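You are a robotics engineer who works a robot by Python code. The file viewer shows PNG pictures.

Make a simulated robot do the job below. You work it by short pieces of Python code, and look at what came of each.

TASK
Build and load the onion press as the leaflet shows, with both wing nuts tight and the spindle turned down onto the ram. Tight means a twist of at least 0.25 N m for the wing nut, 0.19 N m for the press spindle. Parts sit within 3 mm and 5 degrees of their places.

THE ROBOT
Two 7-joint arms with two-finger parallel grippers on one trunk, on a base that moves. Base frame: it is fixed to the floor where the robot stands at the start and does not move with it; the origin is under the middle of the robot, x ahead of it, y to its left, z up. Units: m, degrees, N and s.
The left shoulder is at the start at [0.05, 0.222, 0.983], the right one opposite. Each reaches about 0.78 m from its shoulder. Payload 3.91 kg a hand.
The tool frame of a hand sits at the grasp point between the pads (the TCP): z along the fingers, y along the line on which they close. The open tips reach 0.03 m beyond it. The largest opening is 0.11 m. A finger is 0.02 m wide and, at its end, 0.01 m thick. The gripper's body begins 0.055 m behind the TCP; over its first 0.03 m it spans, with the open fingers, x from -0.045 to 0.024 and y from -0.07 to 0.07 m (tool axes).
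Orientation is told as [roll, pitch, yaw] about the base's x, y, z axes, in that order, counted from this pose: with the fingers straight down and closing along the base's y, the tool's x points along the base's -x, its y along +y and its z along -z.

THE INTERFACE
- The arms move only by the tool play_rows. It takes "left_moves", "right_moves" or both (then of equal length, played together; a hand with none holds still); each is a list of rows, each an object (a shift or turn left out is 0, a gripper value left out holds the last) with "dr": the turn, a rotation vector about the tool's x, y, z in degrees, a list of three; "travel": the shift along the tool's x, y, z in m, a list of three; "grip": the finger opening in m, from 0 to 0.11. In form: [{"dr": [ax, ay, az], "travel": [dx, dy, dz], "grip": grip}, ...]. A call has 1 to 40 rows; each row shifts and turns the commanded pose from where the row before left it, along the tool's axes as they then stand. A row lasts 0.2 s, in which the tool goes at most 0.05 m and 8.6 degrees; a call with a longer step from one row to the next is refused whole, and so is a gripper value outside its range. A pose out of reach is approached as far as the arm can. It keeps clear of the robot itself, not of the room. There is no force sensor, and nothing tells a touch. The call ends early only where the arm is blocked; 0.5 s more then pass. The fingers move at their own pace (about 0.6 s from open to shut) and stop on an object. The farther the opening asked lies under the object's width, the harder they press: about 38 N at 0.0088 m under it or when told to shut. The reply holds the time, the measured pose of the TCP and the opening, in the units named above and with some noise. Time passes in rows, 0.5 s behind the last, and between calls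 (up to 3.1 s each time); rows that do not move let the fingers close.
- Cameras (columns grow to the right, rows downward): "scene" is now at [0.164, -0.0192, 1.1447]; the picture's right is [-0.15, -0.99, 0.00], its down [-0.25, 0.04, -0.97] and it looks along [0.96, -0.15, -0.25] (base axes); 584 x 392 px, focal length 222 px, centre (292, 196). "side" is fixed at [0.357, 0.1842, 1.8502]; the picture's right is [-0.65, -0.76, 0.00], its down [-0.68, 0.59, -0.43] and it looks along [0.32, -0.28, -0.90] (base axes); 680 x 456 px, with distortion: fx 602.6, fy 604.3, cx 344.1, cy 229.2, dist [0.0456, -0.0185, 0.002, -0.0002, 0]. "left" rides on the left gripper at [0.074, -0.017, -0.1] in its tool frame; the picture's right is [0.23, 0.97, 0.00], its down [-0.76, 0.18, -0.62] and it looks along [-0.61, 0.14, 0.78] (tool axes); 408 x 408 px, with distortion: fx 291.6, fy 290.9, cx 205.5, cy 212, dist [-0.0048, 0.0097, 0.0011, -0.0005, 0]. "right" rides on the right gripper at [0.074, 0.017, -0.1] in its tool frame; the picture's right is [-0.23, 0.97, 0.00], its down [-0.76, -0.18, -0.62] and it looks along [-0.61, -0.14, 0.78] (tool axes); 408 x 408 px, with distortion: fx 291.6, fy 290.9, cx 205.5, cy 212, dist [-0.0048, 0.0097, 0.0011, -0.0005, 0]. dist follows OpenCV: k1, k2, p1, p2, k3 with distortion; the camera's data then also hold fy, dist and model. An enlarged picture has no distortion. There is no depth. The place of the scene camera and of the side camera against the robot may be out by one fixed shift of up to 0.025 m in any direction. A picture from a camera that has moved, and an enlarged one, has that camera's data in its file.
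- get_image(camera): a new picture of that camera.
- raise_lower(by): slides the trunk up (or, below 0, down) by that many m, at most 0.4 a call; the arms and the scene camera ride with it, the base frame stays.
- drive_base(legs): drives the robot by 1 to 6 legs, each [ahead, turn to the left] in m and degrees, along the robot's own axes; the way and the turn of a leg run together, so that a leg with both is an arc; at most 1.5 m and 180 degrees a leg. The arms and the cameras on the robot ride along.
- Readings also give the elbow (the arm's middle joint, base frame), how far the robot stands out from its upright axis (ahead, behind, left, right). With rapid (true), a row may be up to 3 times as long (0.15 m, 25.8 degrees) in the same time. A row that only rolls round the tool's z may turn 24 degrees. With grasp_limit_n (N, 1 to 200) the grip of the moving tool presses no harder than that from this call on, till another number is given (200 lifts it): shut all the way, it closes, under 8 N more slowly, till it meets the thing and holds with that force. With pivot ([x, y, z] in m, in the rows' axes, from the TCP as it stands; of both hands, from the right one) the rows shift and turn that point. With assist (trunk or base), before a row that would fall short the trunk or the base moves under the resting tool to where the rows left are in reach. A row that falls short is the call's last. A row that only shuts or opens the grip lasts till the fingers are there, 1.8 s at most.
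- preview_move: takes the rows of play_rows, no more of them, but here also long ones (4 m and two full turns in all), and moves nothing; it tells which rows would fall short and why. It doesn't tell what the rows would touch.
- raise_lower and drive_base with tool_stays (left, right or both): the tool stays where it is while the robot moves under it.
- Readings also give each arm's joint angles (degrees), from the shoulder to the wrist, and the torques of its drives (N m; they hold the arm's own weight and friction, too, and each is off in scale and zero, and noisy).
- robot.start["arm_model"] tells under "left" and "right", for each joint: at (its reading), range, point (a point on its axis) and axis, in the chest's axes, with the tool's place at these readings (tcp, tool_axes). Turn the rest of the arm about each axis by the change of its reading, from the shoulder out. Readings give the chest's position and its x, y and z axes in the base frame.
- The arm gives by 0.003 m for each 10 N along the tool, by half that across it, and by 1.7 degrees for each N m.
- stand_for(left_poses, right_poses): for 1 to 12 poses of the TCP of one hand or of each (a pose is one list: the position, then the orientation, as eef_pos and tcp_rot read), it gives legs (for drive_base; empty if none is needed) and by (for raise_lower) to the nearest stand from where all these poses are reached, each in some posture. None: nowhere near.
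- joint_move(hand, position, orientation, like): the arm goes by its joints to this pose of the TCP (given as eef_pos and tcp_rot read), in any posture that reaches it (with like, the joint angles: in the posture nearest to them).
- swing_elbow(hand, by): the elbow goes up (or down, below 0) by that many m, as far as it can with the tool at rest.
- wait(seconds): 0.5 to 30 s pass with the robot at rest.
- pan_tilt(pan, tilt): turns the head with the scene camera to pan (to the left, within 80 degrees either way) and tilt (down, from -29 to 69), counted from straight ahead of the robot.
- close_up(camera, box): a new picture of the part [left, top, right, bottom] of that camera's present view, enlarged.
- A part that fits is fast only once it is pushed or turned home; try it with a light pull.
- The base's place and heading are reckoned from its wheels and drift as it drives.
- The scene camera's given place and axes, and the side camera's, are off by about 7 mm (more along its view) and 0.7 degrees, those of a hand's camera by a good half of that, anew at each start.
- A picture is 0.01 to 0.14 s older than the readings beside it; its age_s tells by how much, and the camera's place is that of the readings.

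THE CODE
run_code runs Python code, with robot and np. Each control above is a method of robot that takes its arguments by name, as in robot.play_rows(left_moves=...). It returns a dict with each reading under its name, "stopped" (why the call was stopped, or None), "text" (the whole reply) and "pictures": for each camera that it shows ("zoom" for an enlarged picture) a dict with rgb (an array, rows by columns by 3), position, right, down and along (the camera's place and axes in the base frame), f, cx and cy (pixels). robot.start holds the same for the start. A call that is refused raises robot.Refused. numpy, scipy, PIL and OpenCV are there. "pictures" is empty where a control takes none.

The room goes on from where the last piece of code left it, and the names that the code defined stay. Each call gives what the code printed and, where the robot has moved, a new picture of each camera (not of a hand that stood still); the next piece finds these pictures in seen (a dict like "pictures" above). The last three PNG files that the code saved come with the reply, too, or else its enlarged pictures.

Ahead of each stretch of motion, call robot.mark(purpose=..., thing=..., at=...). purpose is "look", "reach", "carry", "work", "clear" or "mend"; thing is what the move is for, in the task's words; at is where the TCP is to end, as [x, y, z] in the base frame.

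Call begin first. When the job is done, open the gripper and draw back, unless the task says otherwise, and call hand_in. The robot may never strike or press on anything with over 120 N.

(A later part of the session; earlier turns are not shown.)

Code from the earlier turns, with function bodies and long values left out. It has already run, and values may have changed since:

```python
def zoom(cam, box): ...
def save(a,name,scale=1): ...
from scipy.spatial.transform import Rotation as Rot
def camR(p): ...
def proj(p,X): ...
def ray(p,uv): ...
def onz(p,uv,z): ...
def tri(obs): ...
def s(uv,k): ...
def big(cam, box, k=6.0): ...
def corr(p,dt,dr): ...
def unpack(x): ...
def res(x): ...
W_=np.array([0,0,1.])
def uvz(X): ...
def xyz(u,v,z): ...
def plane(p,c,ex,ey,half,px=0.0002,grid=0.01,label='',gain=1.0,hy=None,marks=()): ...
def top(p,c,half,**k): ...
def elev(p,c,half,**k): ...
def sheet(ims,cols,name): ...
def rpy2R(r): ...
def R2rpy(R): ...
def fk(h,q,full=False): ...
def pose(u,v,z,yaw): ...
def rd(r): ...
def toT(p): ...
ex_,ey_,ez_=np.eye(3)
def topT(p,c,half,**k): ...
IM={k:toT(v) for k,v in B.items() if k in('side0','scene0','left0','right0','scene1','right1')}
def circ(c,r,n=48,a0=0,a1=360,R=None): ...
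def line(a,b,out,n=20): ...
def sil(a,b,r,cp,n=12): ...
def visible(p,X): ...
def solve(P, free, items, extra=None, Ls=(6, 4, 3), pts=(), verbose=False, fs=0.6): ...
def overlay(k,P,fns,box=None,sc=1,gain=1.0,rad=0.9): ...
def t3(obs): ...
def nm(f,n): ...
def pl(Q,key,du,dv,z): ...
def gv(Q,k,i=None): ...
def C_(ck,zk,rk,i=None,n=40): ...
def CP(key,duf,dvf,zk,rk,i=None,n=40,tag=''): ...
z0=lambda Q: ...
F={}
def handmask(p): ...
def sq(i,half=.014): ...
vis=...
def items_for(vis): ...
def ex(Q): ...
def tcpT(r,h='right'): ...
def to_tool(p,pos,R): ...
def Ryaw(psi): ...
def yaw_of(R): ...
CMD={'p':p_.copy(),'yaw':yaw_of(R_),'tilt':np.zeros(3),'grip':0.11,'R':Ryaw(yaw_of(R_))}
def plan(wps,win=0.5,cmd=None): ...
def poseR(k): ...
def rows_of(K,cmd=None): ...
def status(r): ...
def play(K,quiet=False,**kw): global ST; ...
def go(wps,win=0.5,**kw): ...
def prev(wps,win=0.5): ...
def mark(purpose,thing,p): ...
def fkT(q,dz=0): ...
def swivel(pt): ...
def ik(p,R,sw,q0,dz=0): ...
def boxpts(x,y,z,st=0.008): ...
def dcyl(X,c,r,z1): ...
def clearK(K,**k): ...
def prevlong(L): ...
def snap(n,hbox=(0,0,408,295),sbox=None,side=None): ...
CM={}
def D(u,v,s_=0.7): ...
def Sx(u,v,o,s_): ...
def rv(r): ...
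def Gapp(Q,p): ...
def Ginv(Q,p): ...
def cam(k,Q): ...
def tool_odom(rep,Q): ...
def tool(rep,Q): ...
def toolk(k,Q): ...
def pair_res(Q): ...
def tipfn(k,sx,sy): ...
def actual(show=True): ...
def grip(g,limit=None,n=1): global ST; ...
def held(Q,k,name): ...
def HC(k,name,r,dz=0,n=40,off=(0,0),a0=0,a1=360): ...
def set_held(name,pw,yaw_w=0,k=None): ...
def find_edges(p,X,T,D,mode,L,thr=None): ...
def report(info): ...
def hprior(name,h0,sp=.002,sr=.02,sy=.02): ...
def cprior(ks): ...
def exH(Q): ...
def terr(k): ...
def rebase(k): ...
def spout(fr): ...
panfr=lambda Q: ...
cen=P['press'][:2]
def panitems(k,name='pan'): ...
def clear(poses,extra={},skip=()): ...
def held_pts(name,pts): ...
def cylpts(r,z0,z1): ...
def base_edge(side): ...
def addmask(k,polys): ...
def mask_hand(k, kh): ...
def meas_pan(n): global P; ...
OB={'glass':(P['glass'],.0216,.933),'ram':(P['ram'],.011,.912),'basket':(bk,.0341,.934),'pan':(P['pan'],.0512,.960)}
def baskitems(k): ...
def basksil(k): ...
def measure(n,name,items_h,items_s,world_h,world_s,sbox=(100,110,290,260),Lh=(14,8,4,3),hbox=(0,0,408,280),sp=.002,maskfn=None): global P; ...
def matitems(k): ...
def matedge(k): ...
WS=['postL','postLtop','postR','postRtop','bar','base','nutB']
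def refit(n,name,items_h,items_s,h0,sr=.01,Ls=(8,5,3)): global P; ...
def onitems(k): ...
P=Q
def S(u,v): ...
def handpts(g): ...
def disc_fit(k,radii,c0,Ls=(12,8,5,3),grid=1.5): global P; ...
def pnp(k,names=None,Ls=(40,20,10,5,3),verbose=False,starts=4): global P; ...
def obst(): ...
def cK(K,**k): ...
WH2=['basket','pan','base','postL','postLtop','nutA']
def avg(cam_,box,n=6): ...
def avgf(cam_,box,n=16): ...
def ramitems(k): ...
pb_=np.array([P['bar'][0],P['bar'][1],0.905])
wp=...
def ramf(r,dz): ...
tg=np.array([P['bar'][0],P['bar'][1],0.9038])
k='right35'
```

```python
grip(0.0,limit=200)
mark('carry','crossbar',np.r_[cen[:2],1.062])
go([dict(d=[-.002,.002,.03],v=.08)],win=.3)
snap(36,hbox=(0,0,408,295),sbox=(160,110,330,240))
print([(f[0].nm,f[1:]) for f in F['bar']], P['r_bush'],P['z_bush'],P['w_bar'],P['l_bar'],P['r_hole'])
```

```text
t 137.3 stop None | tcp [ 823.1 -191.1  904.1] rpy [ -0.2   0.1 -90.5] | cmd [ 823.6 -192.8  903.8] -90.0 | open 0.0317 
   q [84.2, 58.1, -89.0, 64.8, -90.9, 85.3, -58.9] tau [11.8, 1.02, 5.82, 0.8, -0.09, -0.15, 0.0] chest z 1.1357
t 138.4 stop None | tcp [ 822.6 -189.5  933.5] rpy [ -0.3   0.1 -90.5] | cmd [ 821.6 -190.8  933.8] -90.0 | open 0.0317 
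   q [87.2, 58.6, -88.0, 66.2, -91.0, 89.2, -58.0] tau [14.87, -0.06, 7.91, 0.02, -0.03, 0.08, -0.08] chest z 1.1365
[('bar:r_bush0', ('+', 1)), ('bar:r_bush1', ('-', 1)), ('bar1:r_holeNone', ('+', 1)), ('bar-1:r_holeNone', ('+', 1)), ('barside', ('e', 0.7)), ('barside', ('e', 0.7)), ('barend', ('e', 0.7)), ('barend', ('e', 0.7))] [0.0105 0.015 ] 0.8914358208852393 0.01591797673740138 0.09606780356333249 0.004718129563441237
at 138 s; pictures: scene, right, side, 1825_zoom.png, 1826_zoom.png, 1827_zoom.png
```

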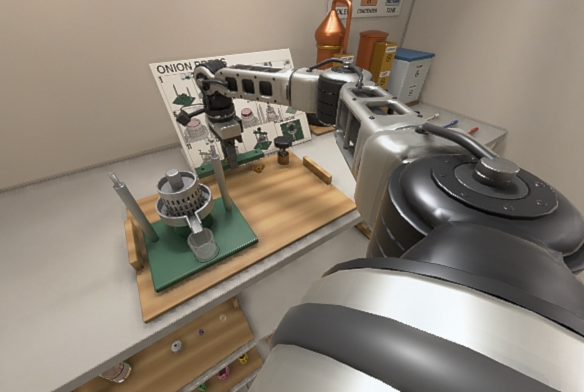

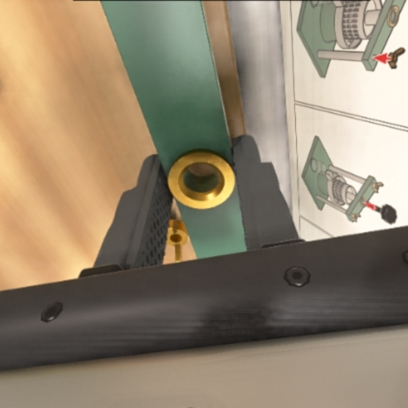

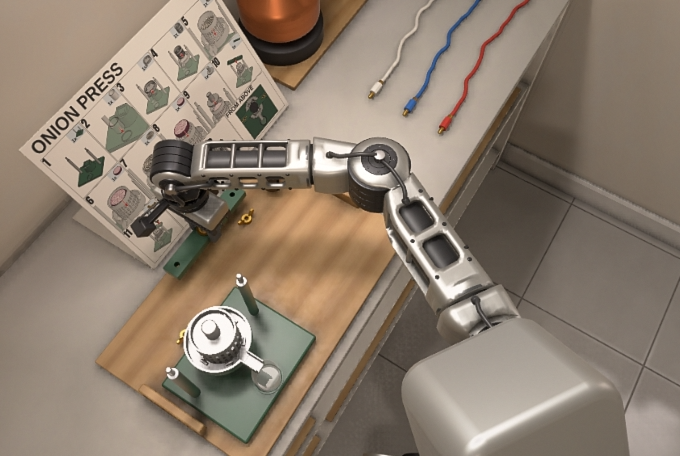

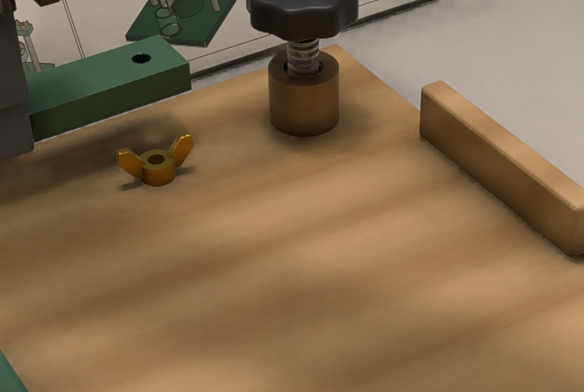

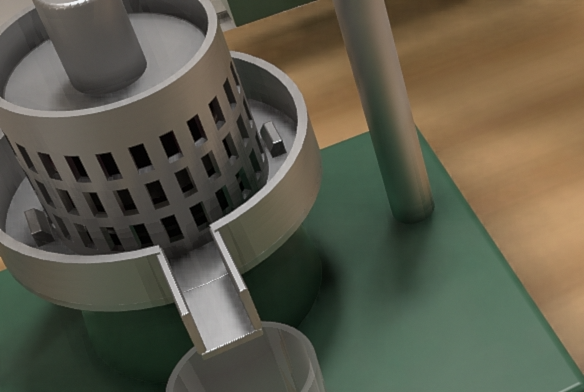

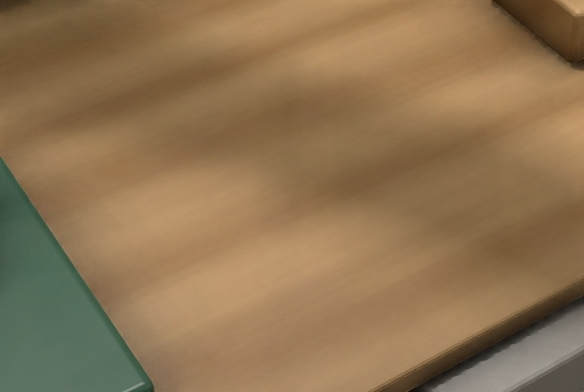

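```python
set_held('bar',[P['bar'][0],P['bar'][1],P['z_bar']],0,'right35'); print(P['h_bar']*1000)
def bar_feats(k,scene):
    def L(a,b,o,n,name):
        def f(Q,cp):
            c,R=held(Q,k,'bar'); return line(c+R@np.array(a),c+R@np.array(b),R@np.array(o,float),n)
        return nm(f,name)
    w,l=P['w_bar'],P['l_bar']; zb=P['z_bush']-P['z_bar']
    its=[(HC(k,'bar',P['r_bush'][0],zb,30),'+',1),(HC(k,'bar',P['r_bush'][1],zb,30),'-',1),
         (L([w,-l,0],[w,l,0],[1,0,0],40,'side+'),'e',.7)]
    if scene:
        its+=[(HC(k,'bar',P['r_hole'],0,20,(0,s_*P['half'])),'+',1) for s_ in(1,-1)]
        its+=[(L([-w,-l,-.016],[-w,l,-.016],[0,0,-1],40,'low front'),'e',.7),(L([-w,l,0],[w,l,0],[0,1,0],10,'end+'),'e',.7),(L([-w,-l,0],[w,-l,0],[0,-1,0],10,'end-'),'e',.7)]
    else: its+=[(L([-w,-l,0],[-w,l,0],[-1,0,0],40,'side-'),'e',.7)]
    return its
bar_h=lambda k:bar_feats(k,False); bar_s=lambda k:bar_feats(k,True)
k='right36'; mask_hand(k,k); h0=P['h_bar'].copy()
P,info=solve(P,['h_bar'],[(k,f,m,w) for f,m,w in bar_h(k)],hprior('bar',h0,.002,.005,.01),Ls=(10,5,3)); report(info); print(P['h_bar']*1000)
HELD=held_pts('bar',[[x,y,z] for x in np.linspace(-.016,.016,5) for y in np.linspace(-.096,.096,41) for z in(0,-.016)])
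zt=1.0535+.007+.016+P['h_bar'][2]; print(zt)
tg=np.r_[cen[:2]-Ryaw(-90.33)[:2,:2]@P['h_bar'][:2],zt]
wp=[dict(p=[.815,-.18,1.0],v=.15),dict(p=[.785,-.15,1.105],v=.15),dict(p=np.r_[tg[:2],1.112],yaw=-90.3,v=.15),dict(p=tg,v=.06)]
print(cK(plan(wp))); prev(wp)
```

```text
[  -0.5303   -0.0739   18.2606    0.        0.     1571.5679]
  right36 81 med|r| 0.46 inl 1.00
[  -0.4521    0.0524   16.9382    3.1945    3.4263 1570.3371]
1.0934382131883875
{'studR': 37, 'held-postL': 31, 'held-studL': 7, 'held-postR': 31, 'held-studR': 7, 'held-knob': 30}
16 rows; every row is in reach
at 138 s; pictures: scene, side
```

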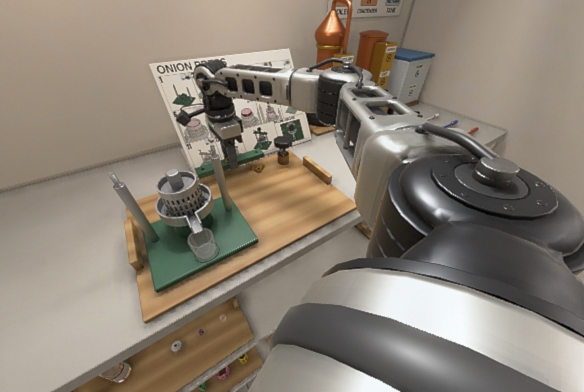

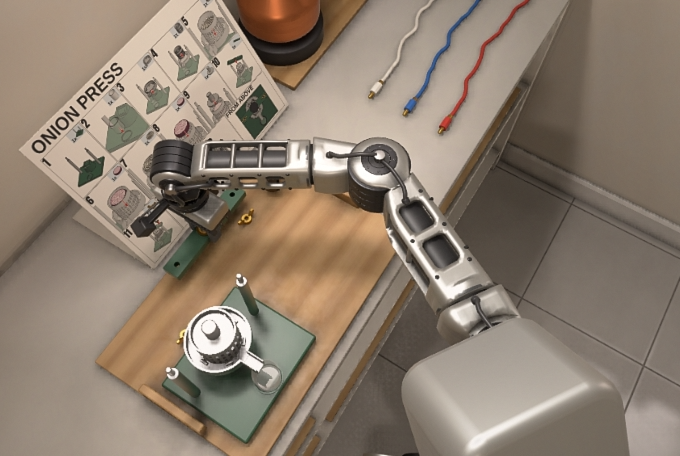

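```python
go(wp)
snap(37,hbox=(0,0,408,280),sbox=(85,100,285,270),side=(120,230,330,420))
WS=['postL','postLtop','postR','postRtop','base','nutB','pan','basket']
def barmask(k):
    addmask(k,[proj(cam(k,P),toolk(k,P)[0]+HELD[(HELD[:,0]<.06)]@toolk(k,P)[1].T)])
c,R=measure(37,'bar',bar_h,bar_s,['basket','pan','base','nutA','postL'],WS,Lh=(8,5,3))
```

```text
t 141.9 stop None | tcp [ 673.3  -37.1 1094.6] rpy [ -0.1   0.  -90.6] | cmd [ 672.4  -40.5 1093.4] -90.3 | open 0.0317 
   q [112.4, 51.6, -91.5, 98.1, -73.6, 103.8, -17.3] tau [13.0, -1.63, 7.87, -2.12, -0.13, -0.04, -0.09] chest z 1.1346
  scene37 480 med|r| 0.14 inl 0.93
  right37 79 med|r| 0.35 inl 1.00
in hand [  -0.3619    0.061    16.8959    6.8759    4.0736 1570.5401]
  right37 151 med|r| 0.24 inl 0.99
right37 tool [ 672.69  -38.68 1095.09] minus cmd [0.34 1.86 1.65] rot [-0.24 -0.15  0.2 ]
  right37 151 med|r| 0.40 inl 0.89
  scene37 123 med|r| 0.71 inl 0.91
bar at [ 672.72  -39.3  1077.82] (hand cam only [ 672.69  -39.09 1078.19] ) [ 0.09 -0.16 -0.03]
right37 tool [ 672.73  -38.9  1094.71] minus cmd [0.37 1.65 1.27] rot [-0.23 -0.14  0.28]
at 142 s; pictures: scene, right, side, a.png, b.png
```

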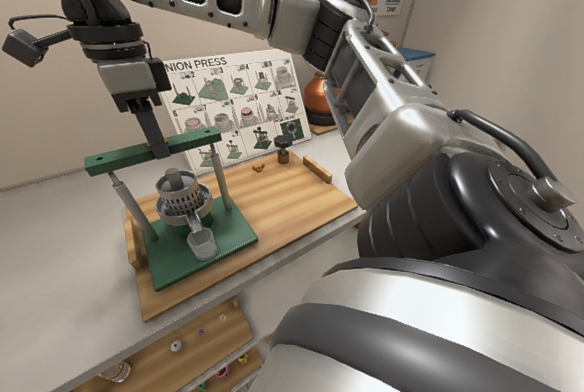

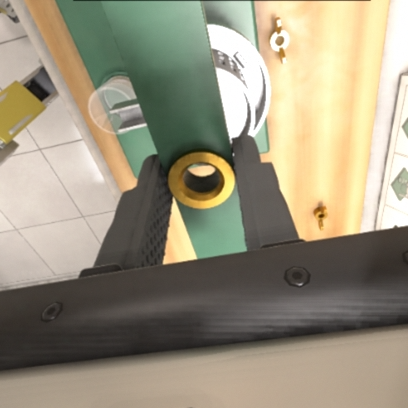

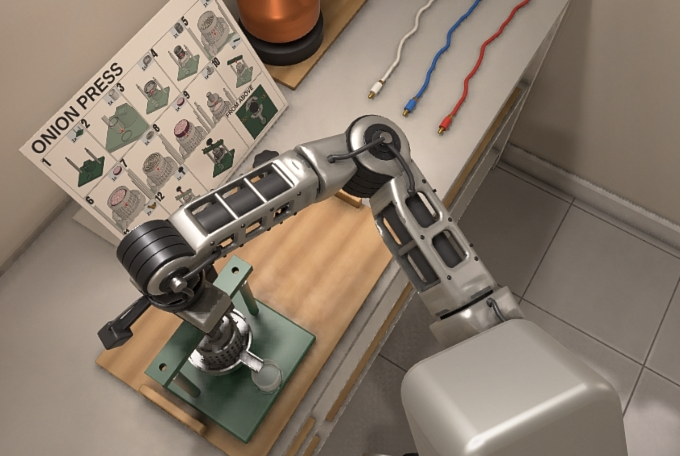

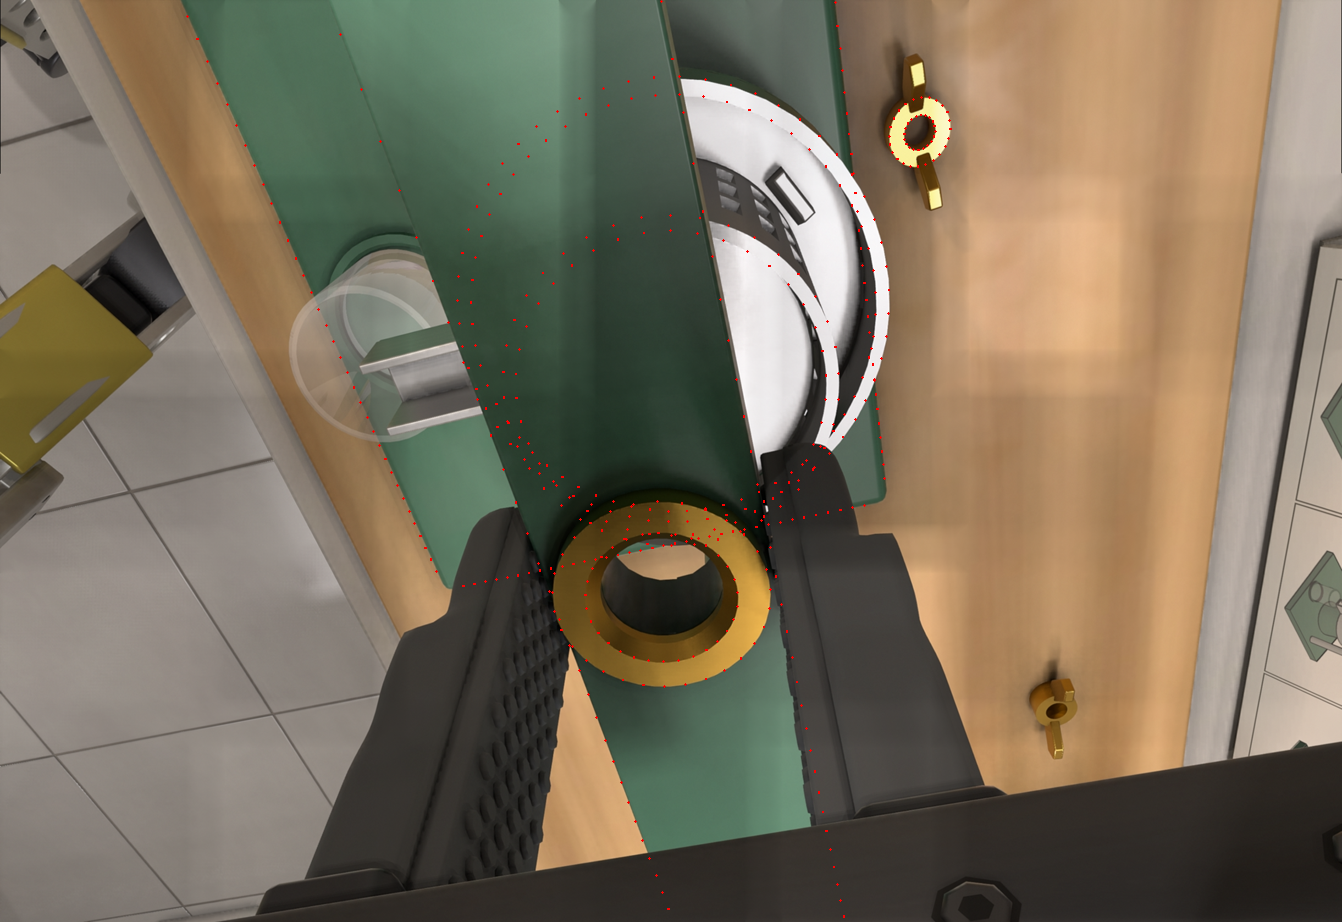

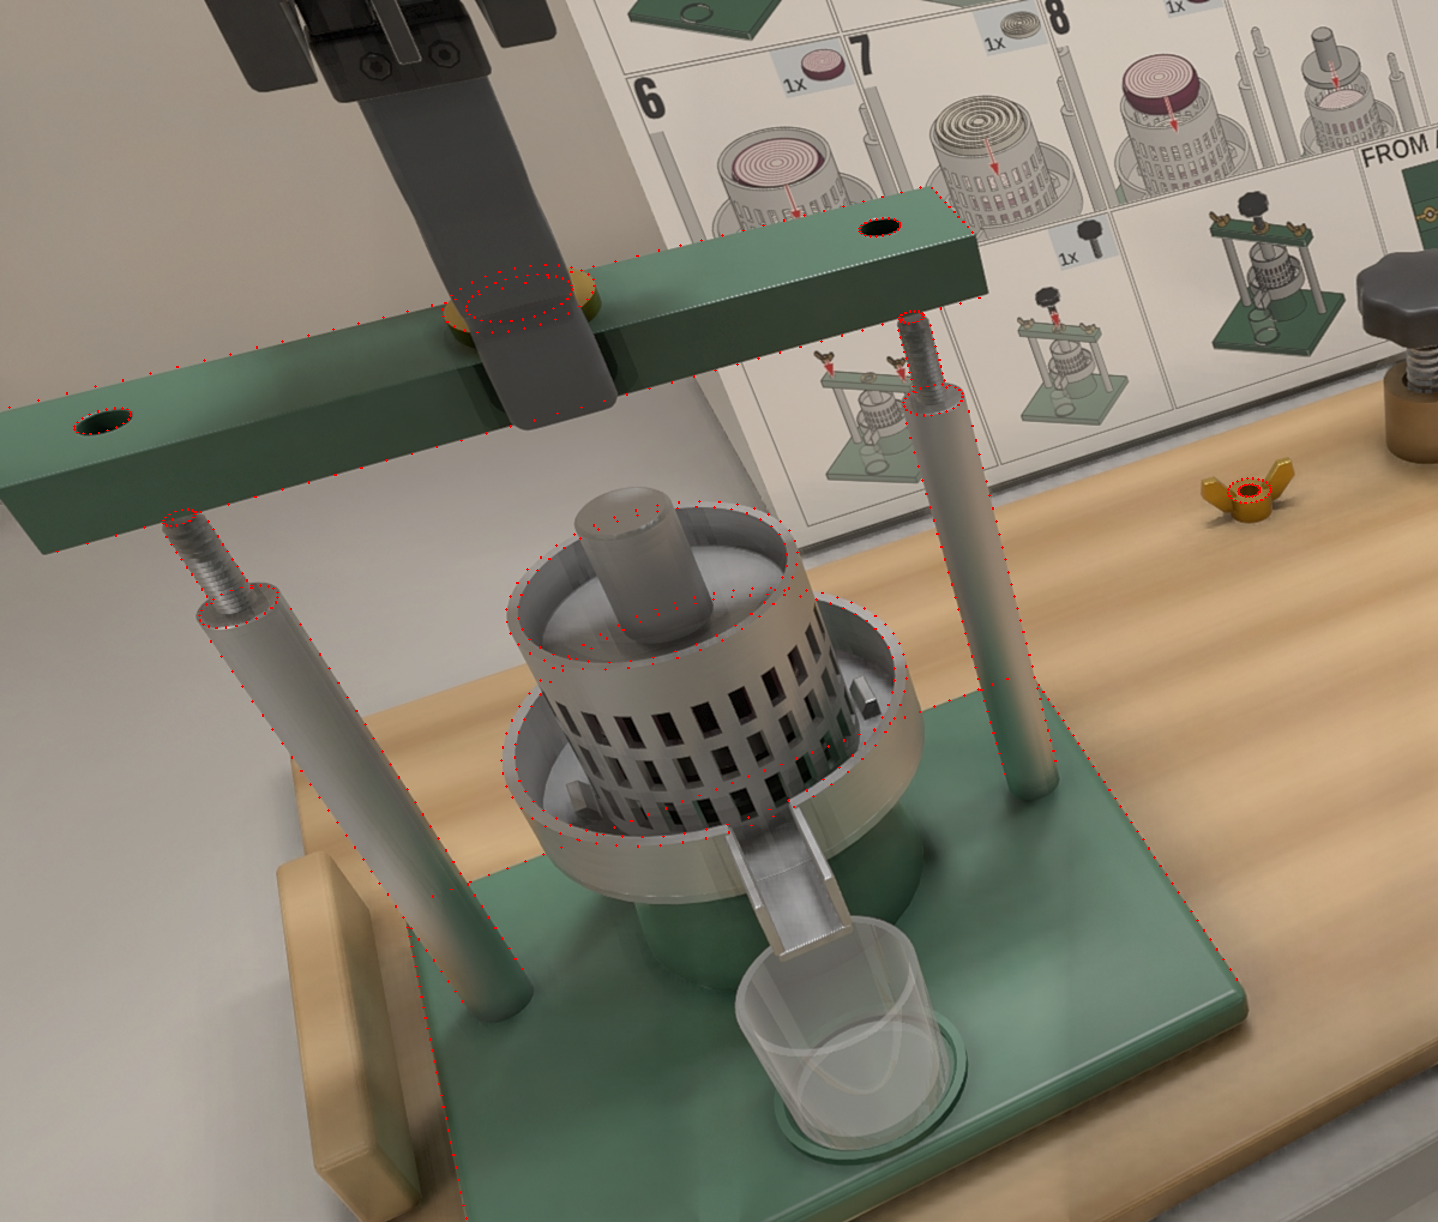

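```python
k='right37'
mask_hand('side37',k); addmask('side37',[proj(cam('side37',P),toolk(k,P)[0]+HELD@toolk(k,P)[1].T)])
pnp('side37',['base','postL','postR','pan','nutB','ring'])
mask_hand('side37',k)
mh=IM[k]['mask'].copy(); IM['right37h']=dict(IM[k]); mask_hand('right37h',k) if False else None
# in-hand items need the unmasked picture
IM[k]['mask']=mh
its_w=items_for({k:vis[k]})
def side_feats(k):
    its=bar_feats(k,True); return [i for i in its if i[0].nm in('held bar','end+','end-','side+') ][2:]
h0=P['h_bar'].copy()
for it in range(3):
    mask_hand(k,k)
    P,info=solve(P,['h_bar'],[(k,f,m,w) for f,m,w in bar_h(k)]+[('scene37',f,m,w) for f,m,w in bar_s(k)],hprior('bar',h0,.002,.02,.01),Ls=(5,3)); report(info)
    IM[k]['mask']=mh
    P,info=solve(P,['c_'+k],its_w+[('scene37',f,m,w) for f,m,w in bar_s(k)],cprior([k]),Ls=(4,3)); report(info)
    c,R=held(P,k,'bar'); print(P['h_bar']*1000,c*1000,Rot.from_matrix(R).as_euler('xyz',degrees=True).round(2))
for m,r in zip(info['M'],info['r']): print('   ',m[0],m[1].nm,len(r),'inl %.2f'%np.mean(abs(r)<1.5),'med %.2f'%np.median(r))
for s_ in(1,-1): print('hole - stud',np.round((c+R@[0,s_*P['half'],-.016]-pl(P,'press',0,s_*P['half'],1.0535))*1000,2))
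al=[f[0] for n_ in ['base','postL','postR','pan','nutB','ring'] for f in F[n_]]
save(overlay('side37',P,al+[f[0] for f in bar_s(k)],sc=1.0),'a.png')
save(overlay('scene37',P,[f[0] for n_ in WS for f in F[n_]]+[f[0] for f in bar_s(k)],box=(0,100,900,560),sc=1.6,gain=1.3),'b.png')
```

```text
side37 289 med|r| 0.10 inl 0.98
  right37 77 med|r| 0.48 inl 1.00
  scene37 123 med|r| 0.29 inl 0.98
  right37 151 med|r| 0.36 inl 0.93
  scene37 123 med|r| 0.36 inl 0.98
[  -0.4131    0.042    16.957    -0.7649    1.8003 1570.462 ] [ 672.7031  -39.3246 1077.7953] [-0.03  0.28 -0.07]
  right37 78 med|r| 0.48 inl 1.00
  scene37 123 med|r| 0.27 inl 0.98
  right37 151 med|r| 0.35 inl 0.97
  scene37 124 med|r| 0.30 inl 0.98
[  -0.4338    0.0376   16.9883   -1.223     1.4205 1570.523 ] [ 672.6972  -39.3277 1077.8025] [-0.05  0.31 -0.08]
  right37 78 med|r| 0.52 inl 1.00
  scene37 123 med|r| 0.26 inl 0.98
  right37 151 med|r| 0.35 inl 0.97
  scene37 124 med|r| 0.31 inl 0.98
[  -0.452     0.0326   17.0183   -1.6057    1.2684 1570.5399] [ 672.691   -39.3298 1077.8083] [-0.06  0.33 -0.09]
    right37 basket:r_bask0 7 inl 1.00 med 0.22
    right37 basket:r_bask1 9 inl 1.00 med 0.48
    right37 pan:r_pan0 19 inl 1.00 med -0.19
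    right37 pan:r_pan1 19 inl 0.89 med 0.15
    right37 baseF 34 inl 1.00 med 0.76
    right37 baseB 22 inl 0.91 med 0.11
    right37 nutA:r_hub0 20 inl 1.00 med -0.13
    right37 nutA:r_hub1 21 inl 1.00 med 0.05
    scene37 held bar 6 inl 1.00 med -0.04
    scene37 side+ 33 inl 1.00 med 0.18
    scene37 held bar 20 inl 1.00 med 0.12
    scene37 held bar 20 inl 1.00 med 0.21
    scene37 low front 35 inl 1.00 med 0.71
    scene37 end- 10 inl 0.80 med -0.21
hole - stud [-0.13  1.65  8.23]
hole - stud [0.52 1.65 8.39]
at 142 s; pictures: a.png, b.png
```

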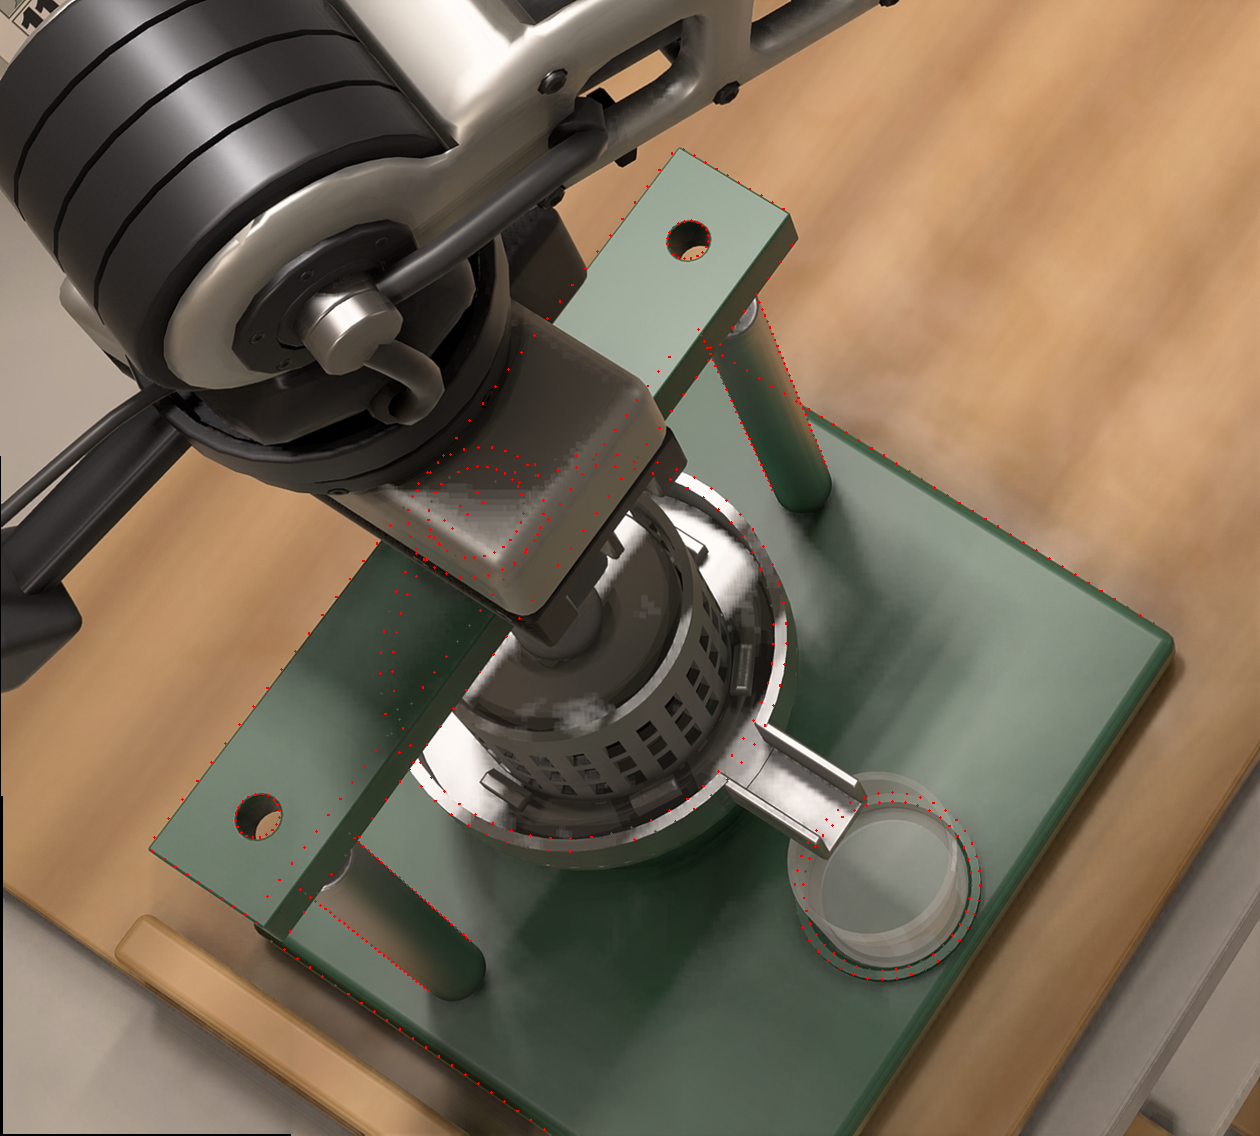

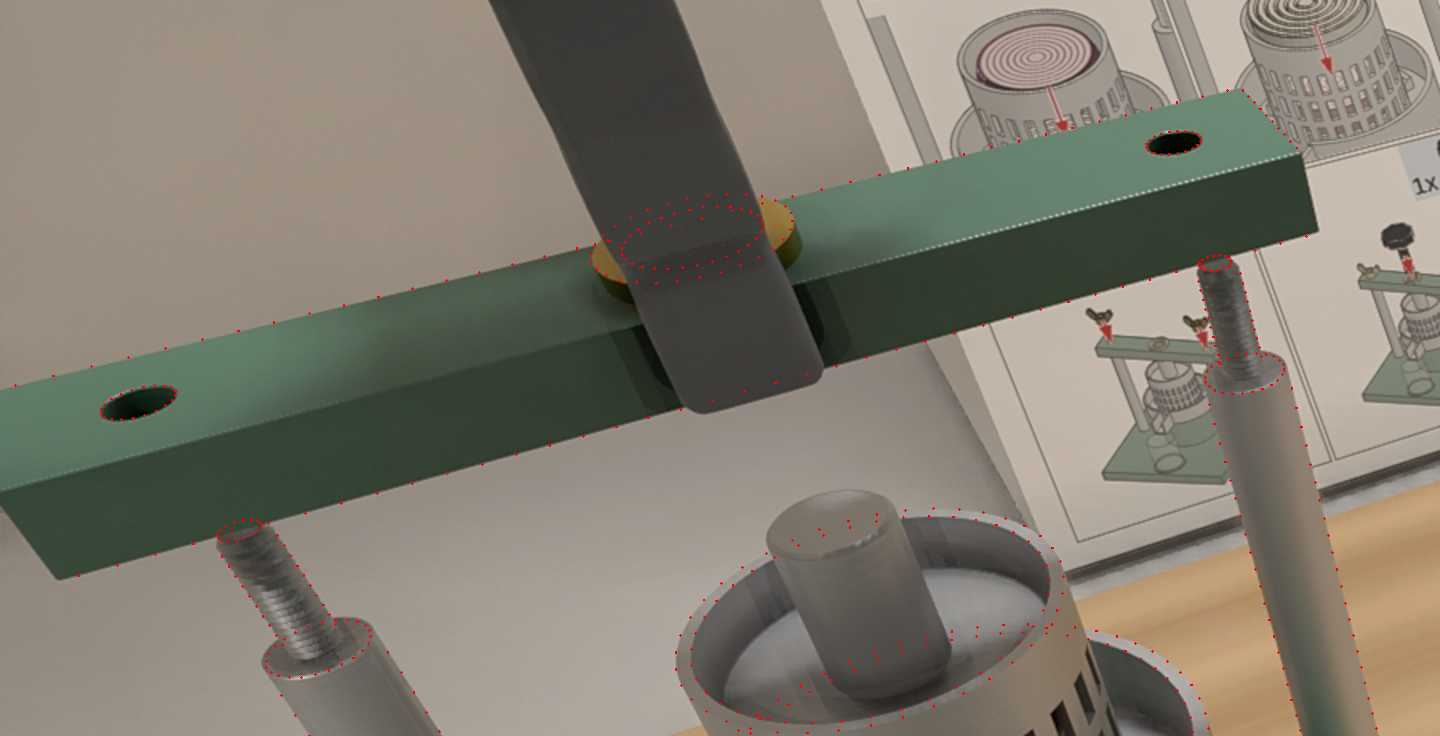

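```python
rebase('right37'); print(CMD['p']*1000,CMD['yaw'])
go([dict(d=[-.0001,-.00165,-.0062],yaw=CMD['yaw']-.24,v=.02),dict(t=.2)],win=.2)
def barmeasure(n,sbox=(75,100,285,270)):
    global P
    k='right%d'%n; ks='scene%d'%n
    if k not in IM: snap(n,hbox=(0,0,408,280),sbox=sbox)
    mask_hand(ks,k); mask_hand(k,k); m0=IM[ks]['mask'].copy()
    Q=dict(P); Q['c_'+k]=np.r_[CM[k]['p']-toolk(k,P)[0],0,0,0]
    addmask(ks,[proj(cam(ks,P),toolk(k,Q)[0]+HELD@toolk(k,Q)[1].T)]); pnp(ks,WS); IM[ks]['mask']=m0
    addmask(k,[proj(cam(k,P),toolk(k,P)[0]+HELD@toolk(k,P)[1].T)]); mh=IM[k]['mask'].copy(); pnp(k,['basket','pan','base','nutA','nutB'])
    its_w=items_for({k:vis[k]}); h0=P['h_bar'].copy()
    for it in range(2):
        IM[k]['mask']=mh
        P,info=solve(P,['c_'+k],its_w+[(ks,f,m,w) for f,m,w in bar_s(k)],cprior([k]),Ls=(6,4,3))
        mask_hand(k,k)
        P,inf2=solve(P,['h_bar'],[(k,f,m,w) for f,m,w in bar_h(k)]+[(ks,f,m,w) for f,m,w in bar_s(k)],hprior('bar',h0,.001,.01,.005),Ls=(5,3))
    report(info); report(inf2); terr(k)
    c,R=held(P,k,'bar'); print('in hand',P['h_bar']*1000,'at',c*1000,Rot.from_matrix(R).as_euler('xyz',degrees=True).round(2))
    for s_ in(1,-1): print('hole - stud',np.round((c+R@[0,s_*P['half'],-.016]-pl(P,'press',0,s_*P['half'],1.0535))*1000,2))
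    save(overlay(ks,P,[f[0] for n_ in WS for f in F[n_]]+[f[0] for f in bar_s(k)],box=(0,100,960,620),sc=1.5,gain=1.3),'b.png')
    return c,R
c,R=barmeasure(38)
```

```text
[ 672.73    -38.8394 1094.8255] -90.07390355921422
t 143.4 stop None | tcp [ 673.7  -39.8 1086.7] rpy [  0.   -0.1 -90.9] | cmd [ 672.6  -40.5 1088.6] -90.3 | open 0.0317 
   q [111.7, 52.3, -91.8, 98.9, -74.1, 103.1, -16.8] tau [13.68, -1.51, 8.35, -1.52, -0.03, 0.06, 0.01] chest z 1.1346
  scene38 452 med|r| 0.14 inl 0.95
  right38 179 med|r| 0.18 inl 0.97
right38 tool [ 672.73  -40.31 1086.7 ] minus cmd [ 0.1   0.18 -1.92] rot [-0.28 -0.21 -0.29]
  right38 179 med|r| 0.28 inl 0.97
  scene38 134 med|r| 0.33 inl 0.98
  right38 77 med|r| 0.50 inl 0.99
  scene38 134 med|r| 0.33 inl 0.98
right38 tool [ 672.76  -40.44 1086.79] minus cmd [ 0.13  0.05 -1.84] rot [-0.29 -0.17 -0.29]
in hand [  -0.4633    0.0345   17.0119   -0.9779    0.792  1570.6513] at [ 672.7073  -40.9524 1069.778 ] [-0.13  0.34 -0.61]
hole - stud [0.6 0.  0.1]
hole - stud [-0.18  0.01  0.45]
at 143 s; pictures: scene, right, side, b.png
```

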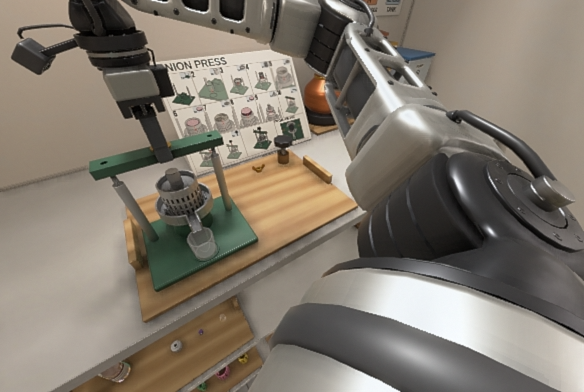

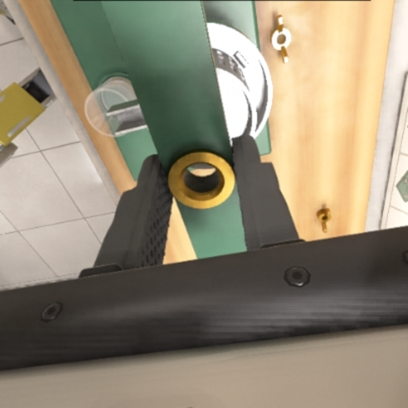

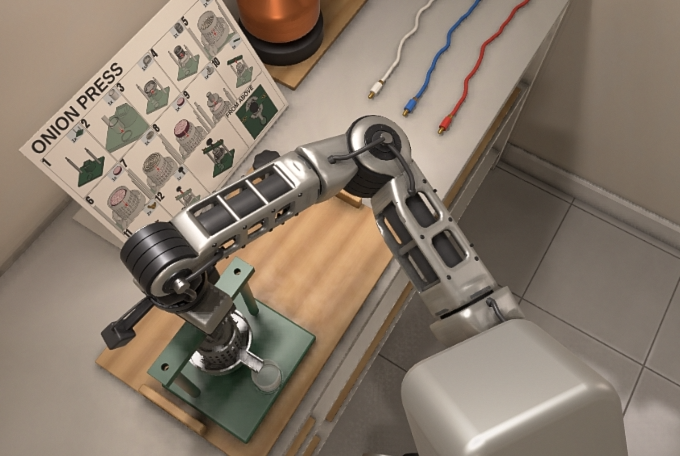

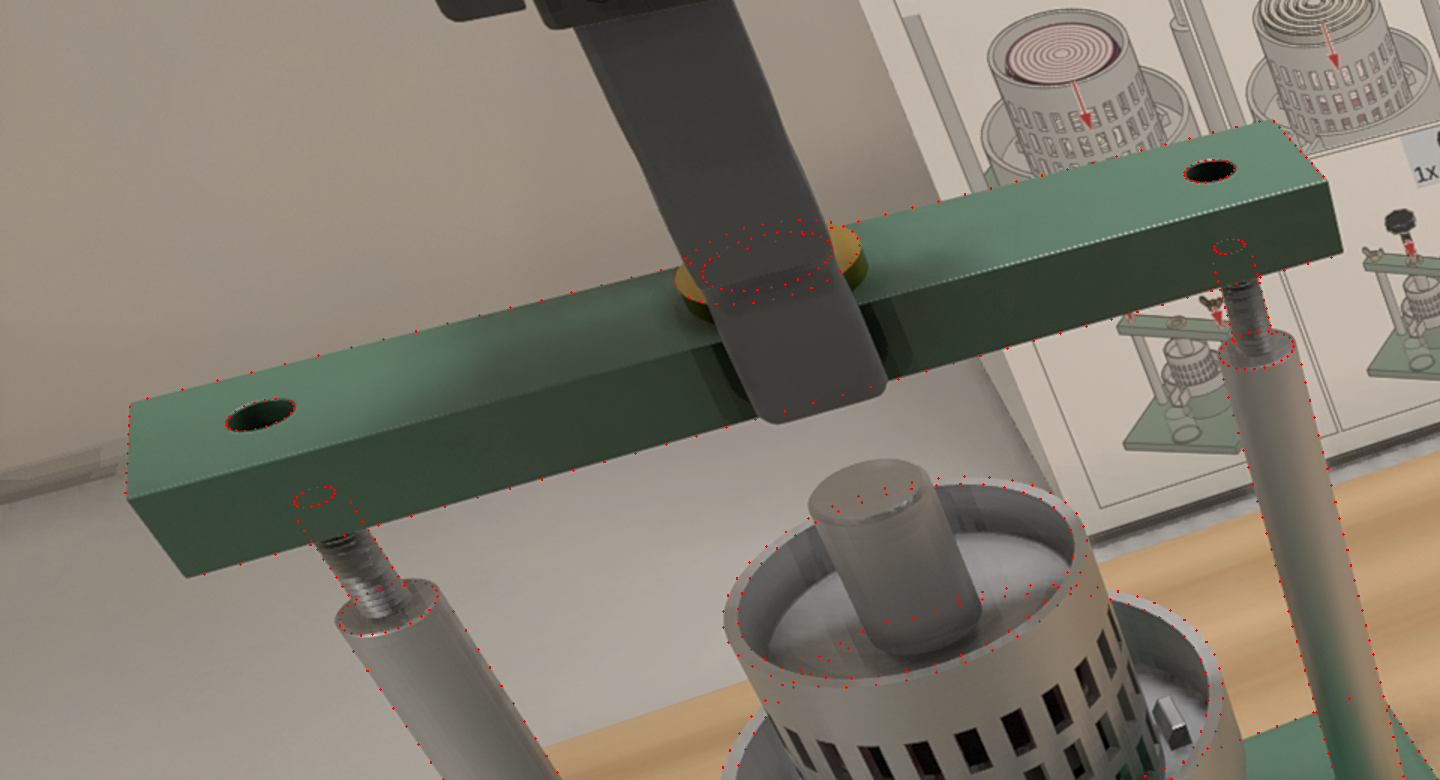

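```python
rebase('right38')
go([dict(d=[-.0002,0,-.007],yaw=CMD['yaw']+.08,v=.02)],win=.2)
c,R=barmeasure(39)
```

```text
t 144.3 stop None | tcp [ 671.8  -39.1 1080.1] rpy [ -0.1   0.  -90.7] | cmd [ 672.6  -40.4 1079.8] -90.5 | open 0.0317 
   q [111.0, 52.6, -92.0, 99.6, -74.7, 102.3, -16.7] tau [12.94, -1.82, 8.03, -1.29, 0.14, 0.11, 0.0] chest z 1.1346
  scene39 429 med|r| 0.13 inl 0.95
  right39 179 med|r| 0.21 inl 0.98
right39 tool [ 671.93  -40.17 1081.11] minus cmd [-0.63  0.27  1.32] rot [-0.27 -0.17 -0.06]
  right39 181 med|r| 0.34 inl 0.97
  scene39 134 med|r| 0.33 inl 0.99
  right39 77 med|r| 0.50 inl 0.96
  scene39 134 med|r| 0.22 inl 0.99
right39 tool [ 671.98  -40.29 1081.  ] minus cmd [-0.59  0.15  1.21] rot [-0.28 -0.16 -0.05]
in hand [  -0.5151    0.0279   17.1363   -1.7897   -0.2538 1570.8554] at [ 671.9145  -40.8518 1063.8614] [-0.17  0.38 -0.57]
hole - stud [-0.27  0.09 -5.87]
hole - stud [-0.92  0.1  -5.41]
at 144 s; pictures: scene, right, side, b.png
```

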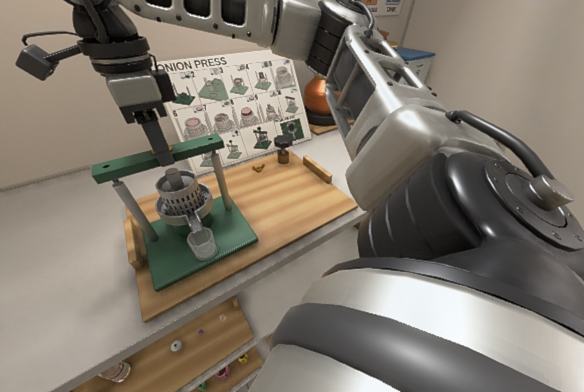

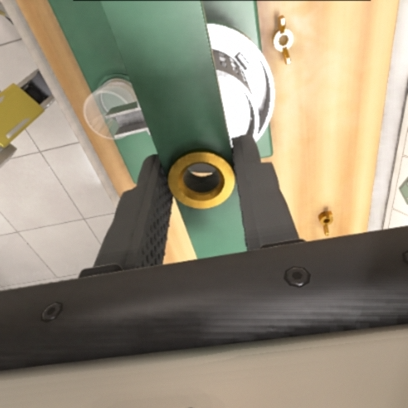

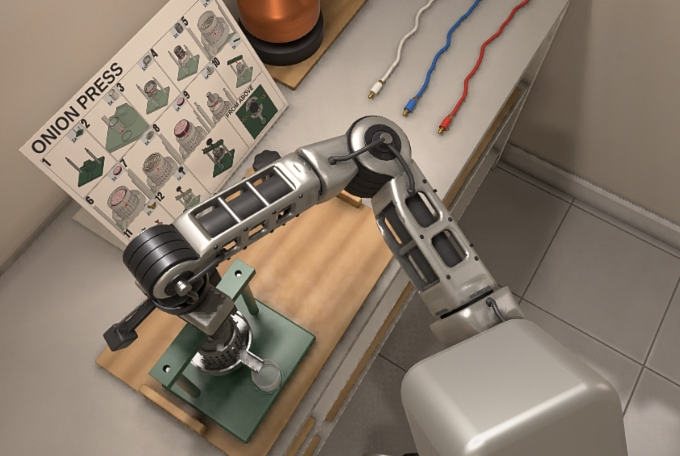

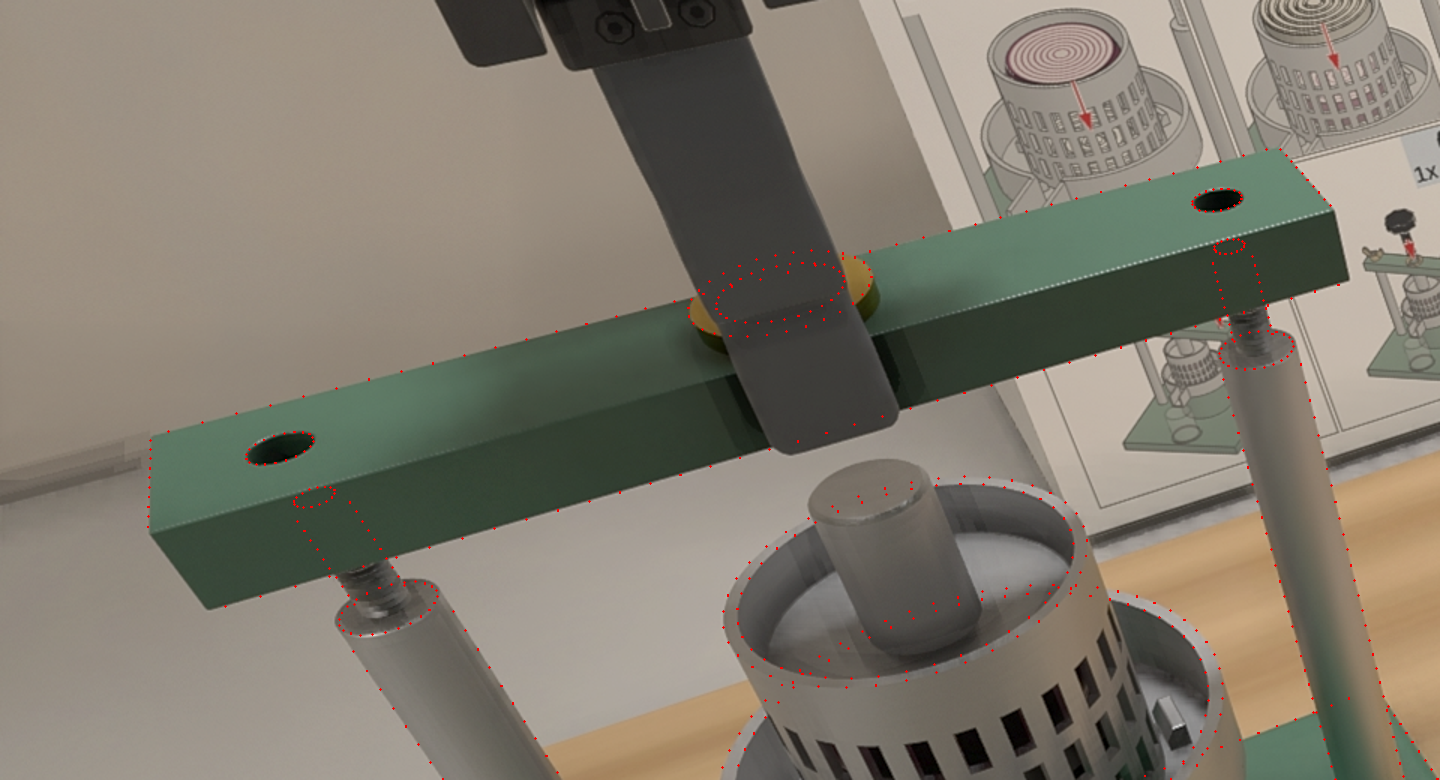

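```python
rebase('right39')
go([dict(d=[.0005,-.0001,-.004],yaw=CMD['yaw']+.1,v=.02),dict(d=[0,0,-.0147],v=.025)],win=.2)
c,R=barmeasure(40)
```

```text
t 145.6 stop None | tcp [ 674.3  -39.1 1061.9] rpy [  0.    0.2 -90.9] | cmd [ 672.5  -40.4 1062.3] -90.5 | open 0.0317 
   q [109.1, 53.4, -92.6, 101.0, -76.1, 100.2, -16.5] tau [12.15, -1.53, 7.5, -1.04, -0.13, 0.02, 0.01] chest z 1.1347
  scene40 393 med|r| 0.13 inl 0.95
  right40 156 med|r| 0.28 inl 0.96
right40 tool [ 671.98  -40.82 1062.79] minus cmd [-0.49 -0.43  0.5 ] rot [-0.3  -0.06 -0.09]
  right40 156 med|r| 0.31 inl 0.97
  scene40 131 med|r| 0.46 inl 0.92
  right40 77 med|r| 0.44 inl 0.97
  scene40 130 med|r| 0.30 inl 0.94
right40 tool [ 671.97  -40.74 1062.88] minus cmd [-0.5  -0.35  0.59] rot [-0.29 -0.09 -0.08]
in hand [  -0.4187    0.0503   17.0204    0.0914    1.1081 1571.0722] at [ 671.9333  -41.1823 1045.862 ] [-0.03  0.29 -0.53]
hole - stud [ -0.27  -0.2  -23.67]
hole - stud [ -0.83  -0.19 -23.6 ]
at 146 s; pictures: scene, right, side, b.png
```

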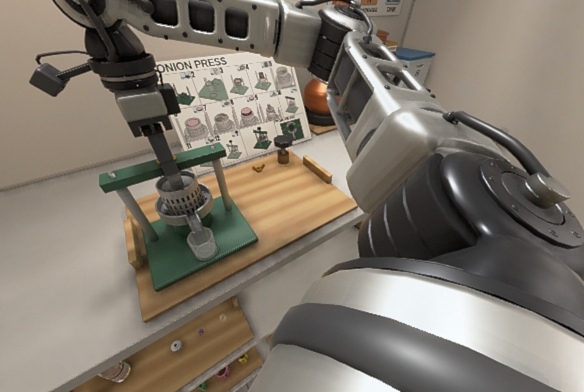

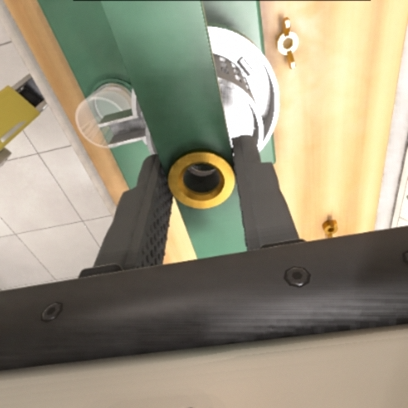

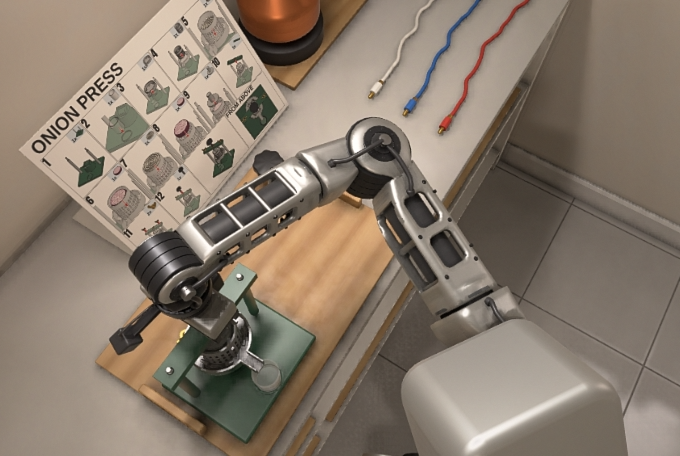

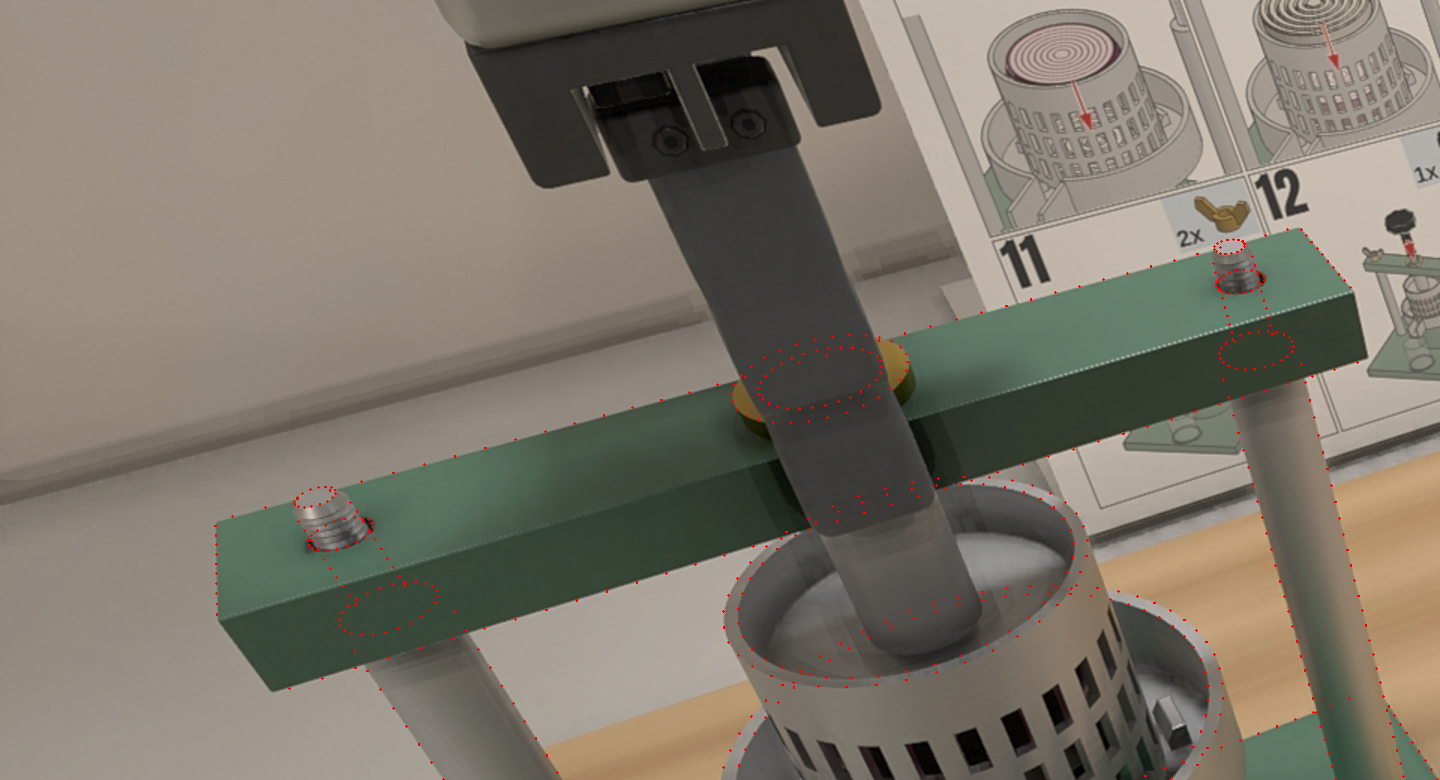

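```python
print(P['nutA'],P['nutB'],P['z_hub'],P['r_hub'],P['z_pan'],P['r_pan'],P['r_bask'],OB['pan'],OB['basket'])
print(cam('scene40',P)['position'],cam('side37',P)['position'])
```

```text
[ 0.7472 -0.0281] [ 0.7865 -0.255 ] 0.8816553371254604 [0.0043 0.0085] 0.9596966927420548 [0.048  0.0511] [0.0315 0.0341] (array([ 0.6727, -0.0414]), 0.0512, 0.96) (array([ 0.6728, -0.0415]), 0.0341, 1.0028492563334959)
[ 0.2931 -0.039   1.2533] [0.3852 0.0643 1.8618]
at 146 s; pictures: none, as the robot has not moved
```

```python
nA=np.r_[P['nutA'],P['z_tray']]; nB=np.r_[P['nutB'],P['z_tray']]
sB=toT(big('scene',(235,150,285,185))); IM['sceneNB']=sB; P['c_sceneNB']=P['c_scene40'].copy()
ims=[plane(cam('sceneNB',P),nB+[0,0,.01],-ey_,W_,.025,px=.0001,grid=.005,hy=.015,label='scene B',gain=1.3),
     plane(cam('right32',P),nA+[0,0,.01],-ey_,W_,.025,px=.0001,grid=.005,hy=.015,label='r32 A'),
     topT(cam('right40',P),nA+[0,0,.0195],.025,px=.0001,grid=.005,label='r40 A top 19.5'),
     topT(cam('right37',P),nA+[0,0,.0195],.025,px=.0001,grid=.005,label='r37 A top 19.5'),
     topT(cam('right34',P),nB+[0,0,.0195],.025,px=.0001,grid=.005,label='r34 B top 19.5'),
     topT(cam('right37',P),nB+[0,0,.0195],.025,px=.0001,grid=.005,label='r37 B top 19.5')]
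sheet(ims,3,'a.png')
```

```text
at 146 s; pictures: a.png
```

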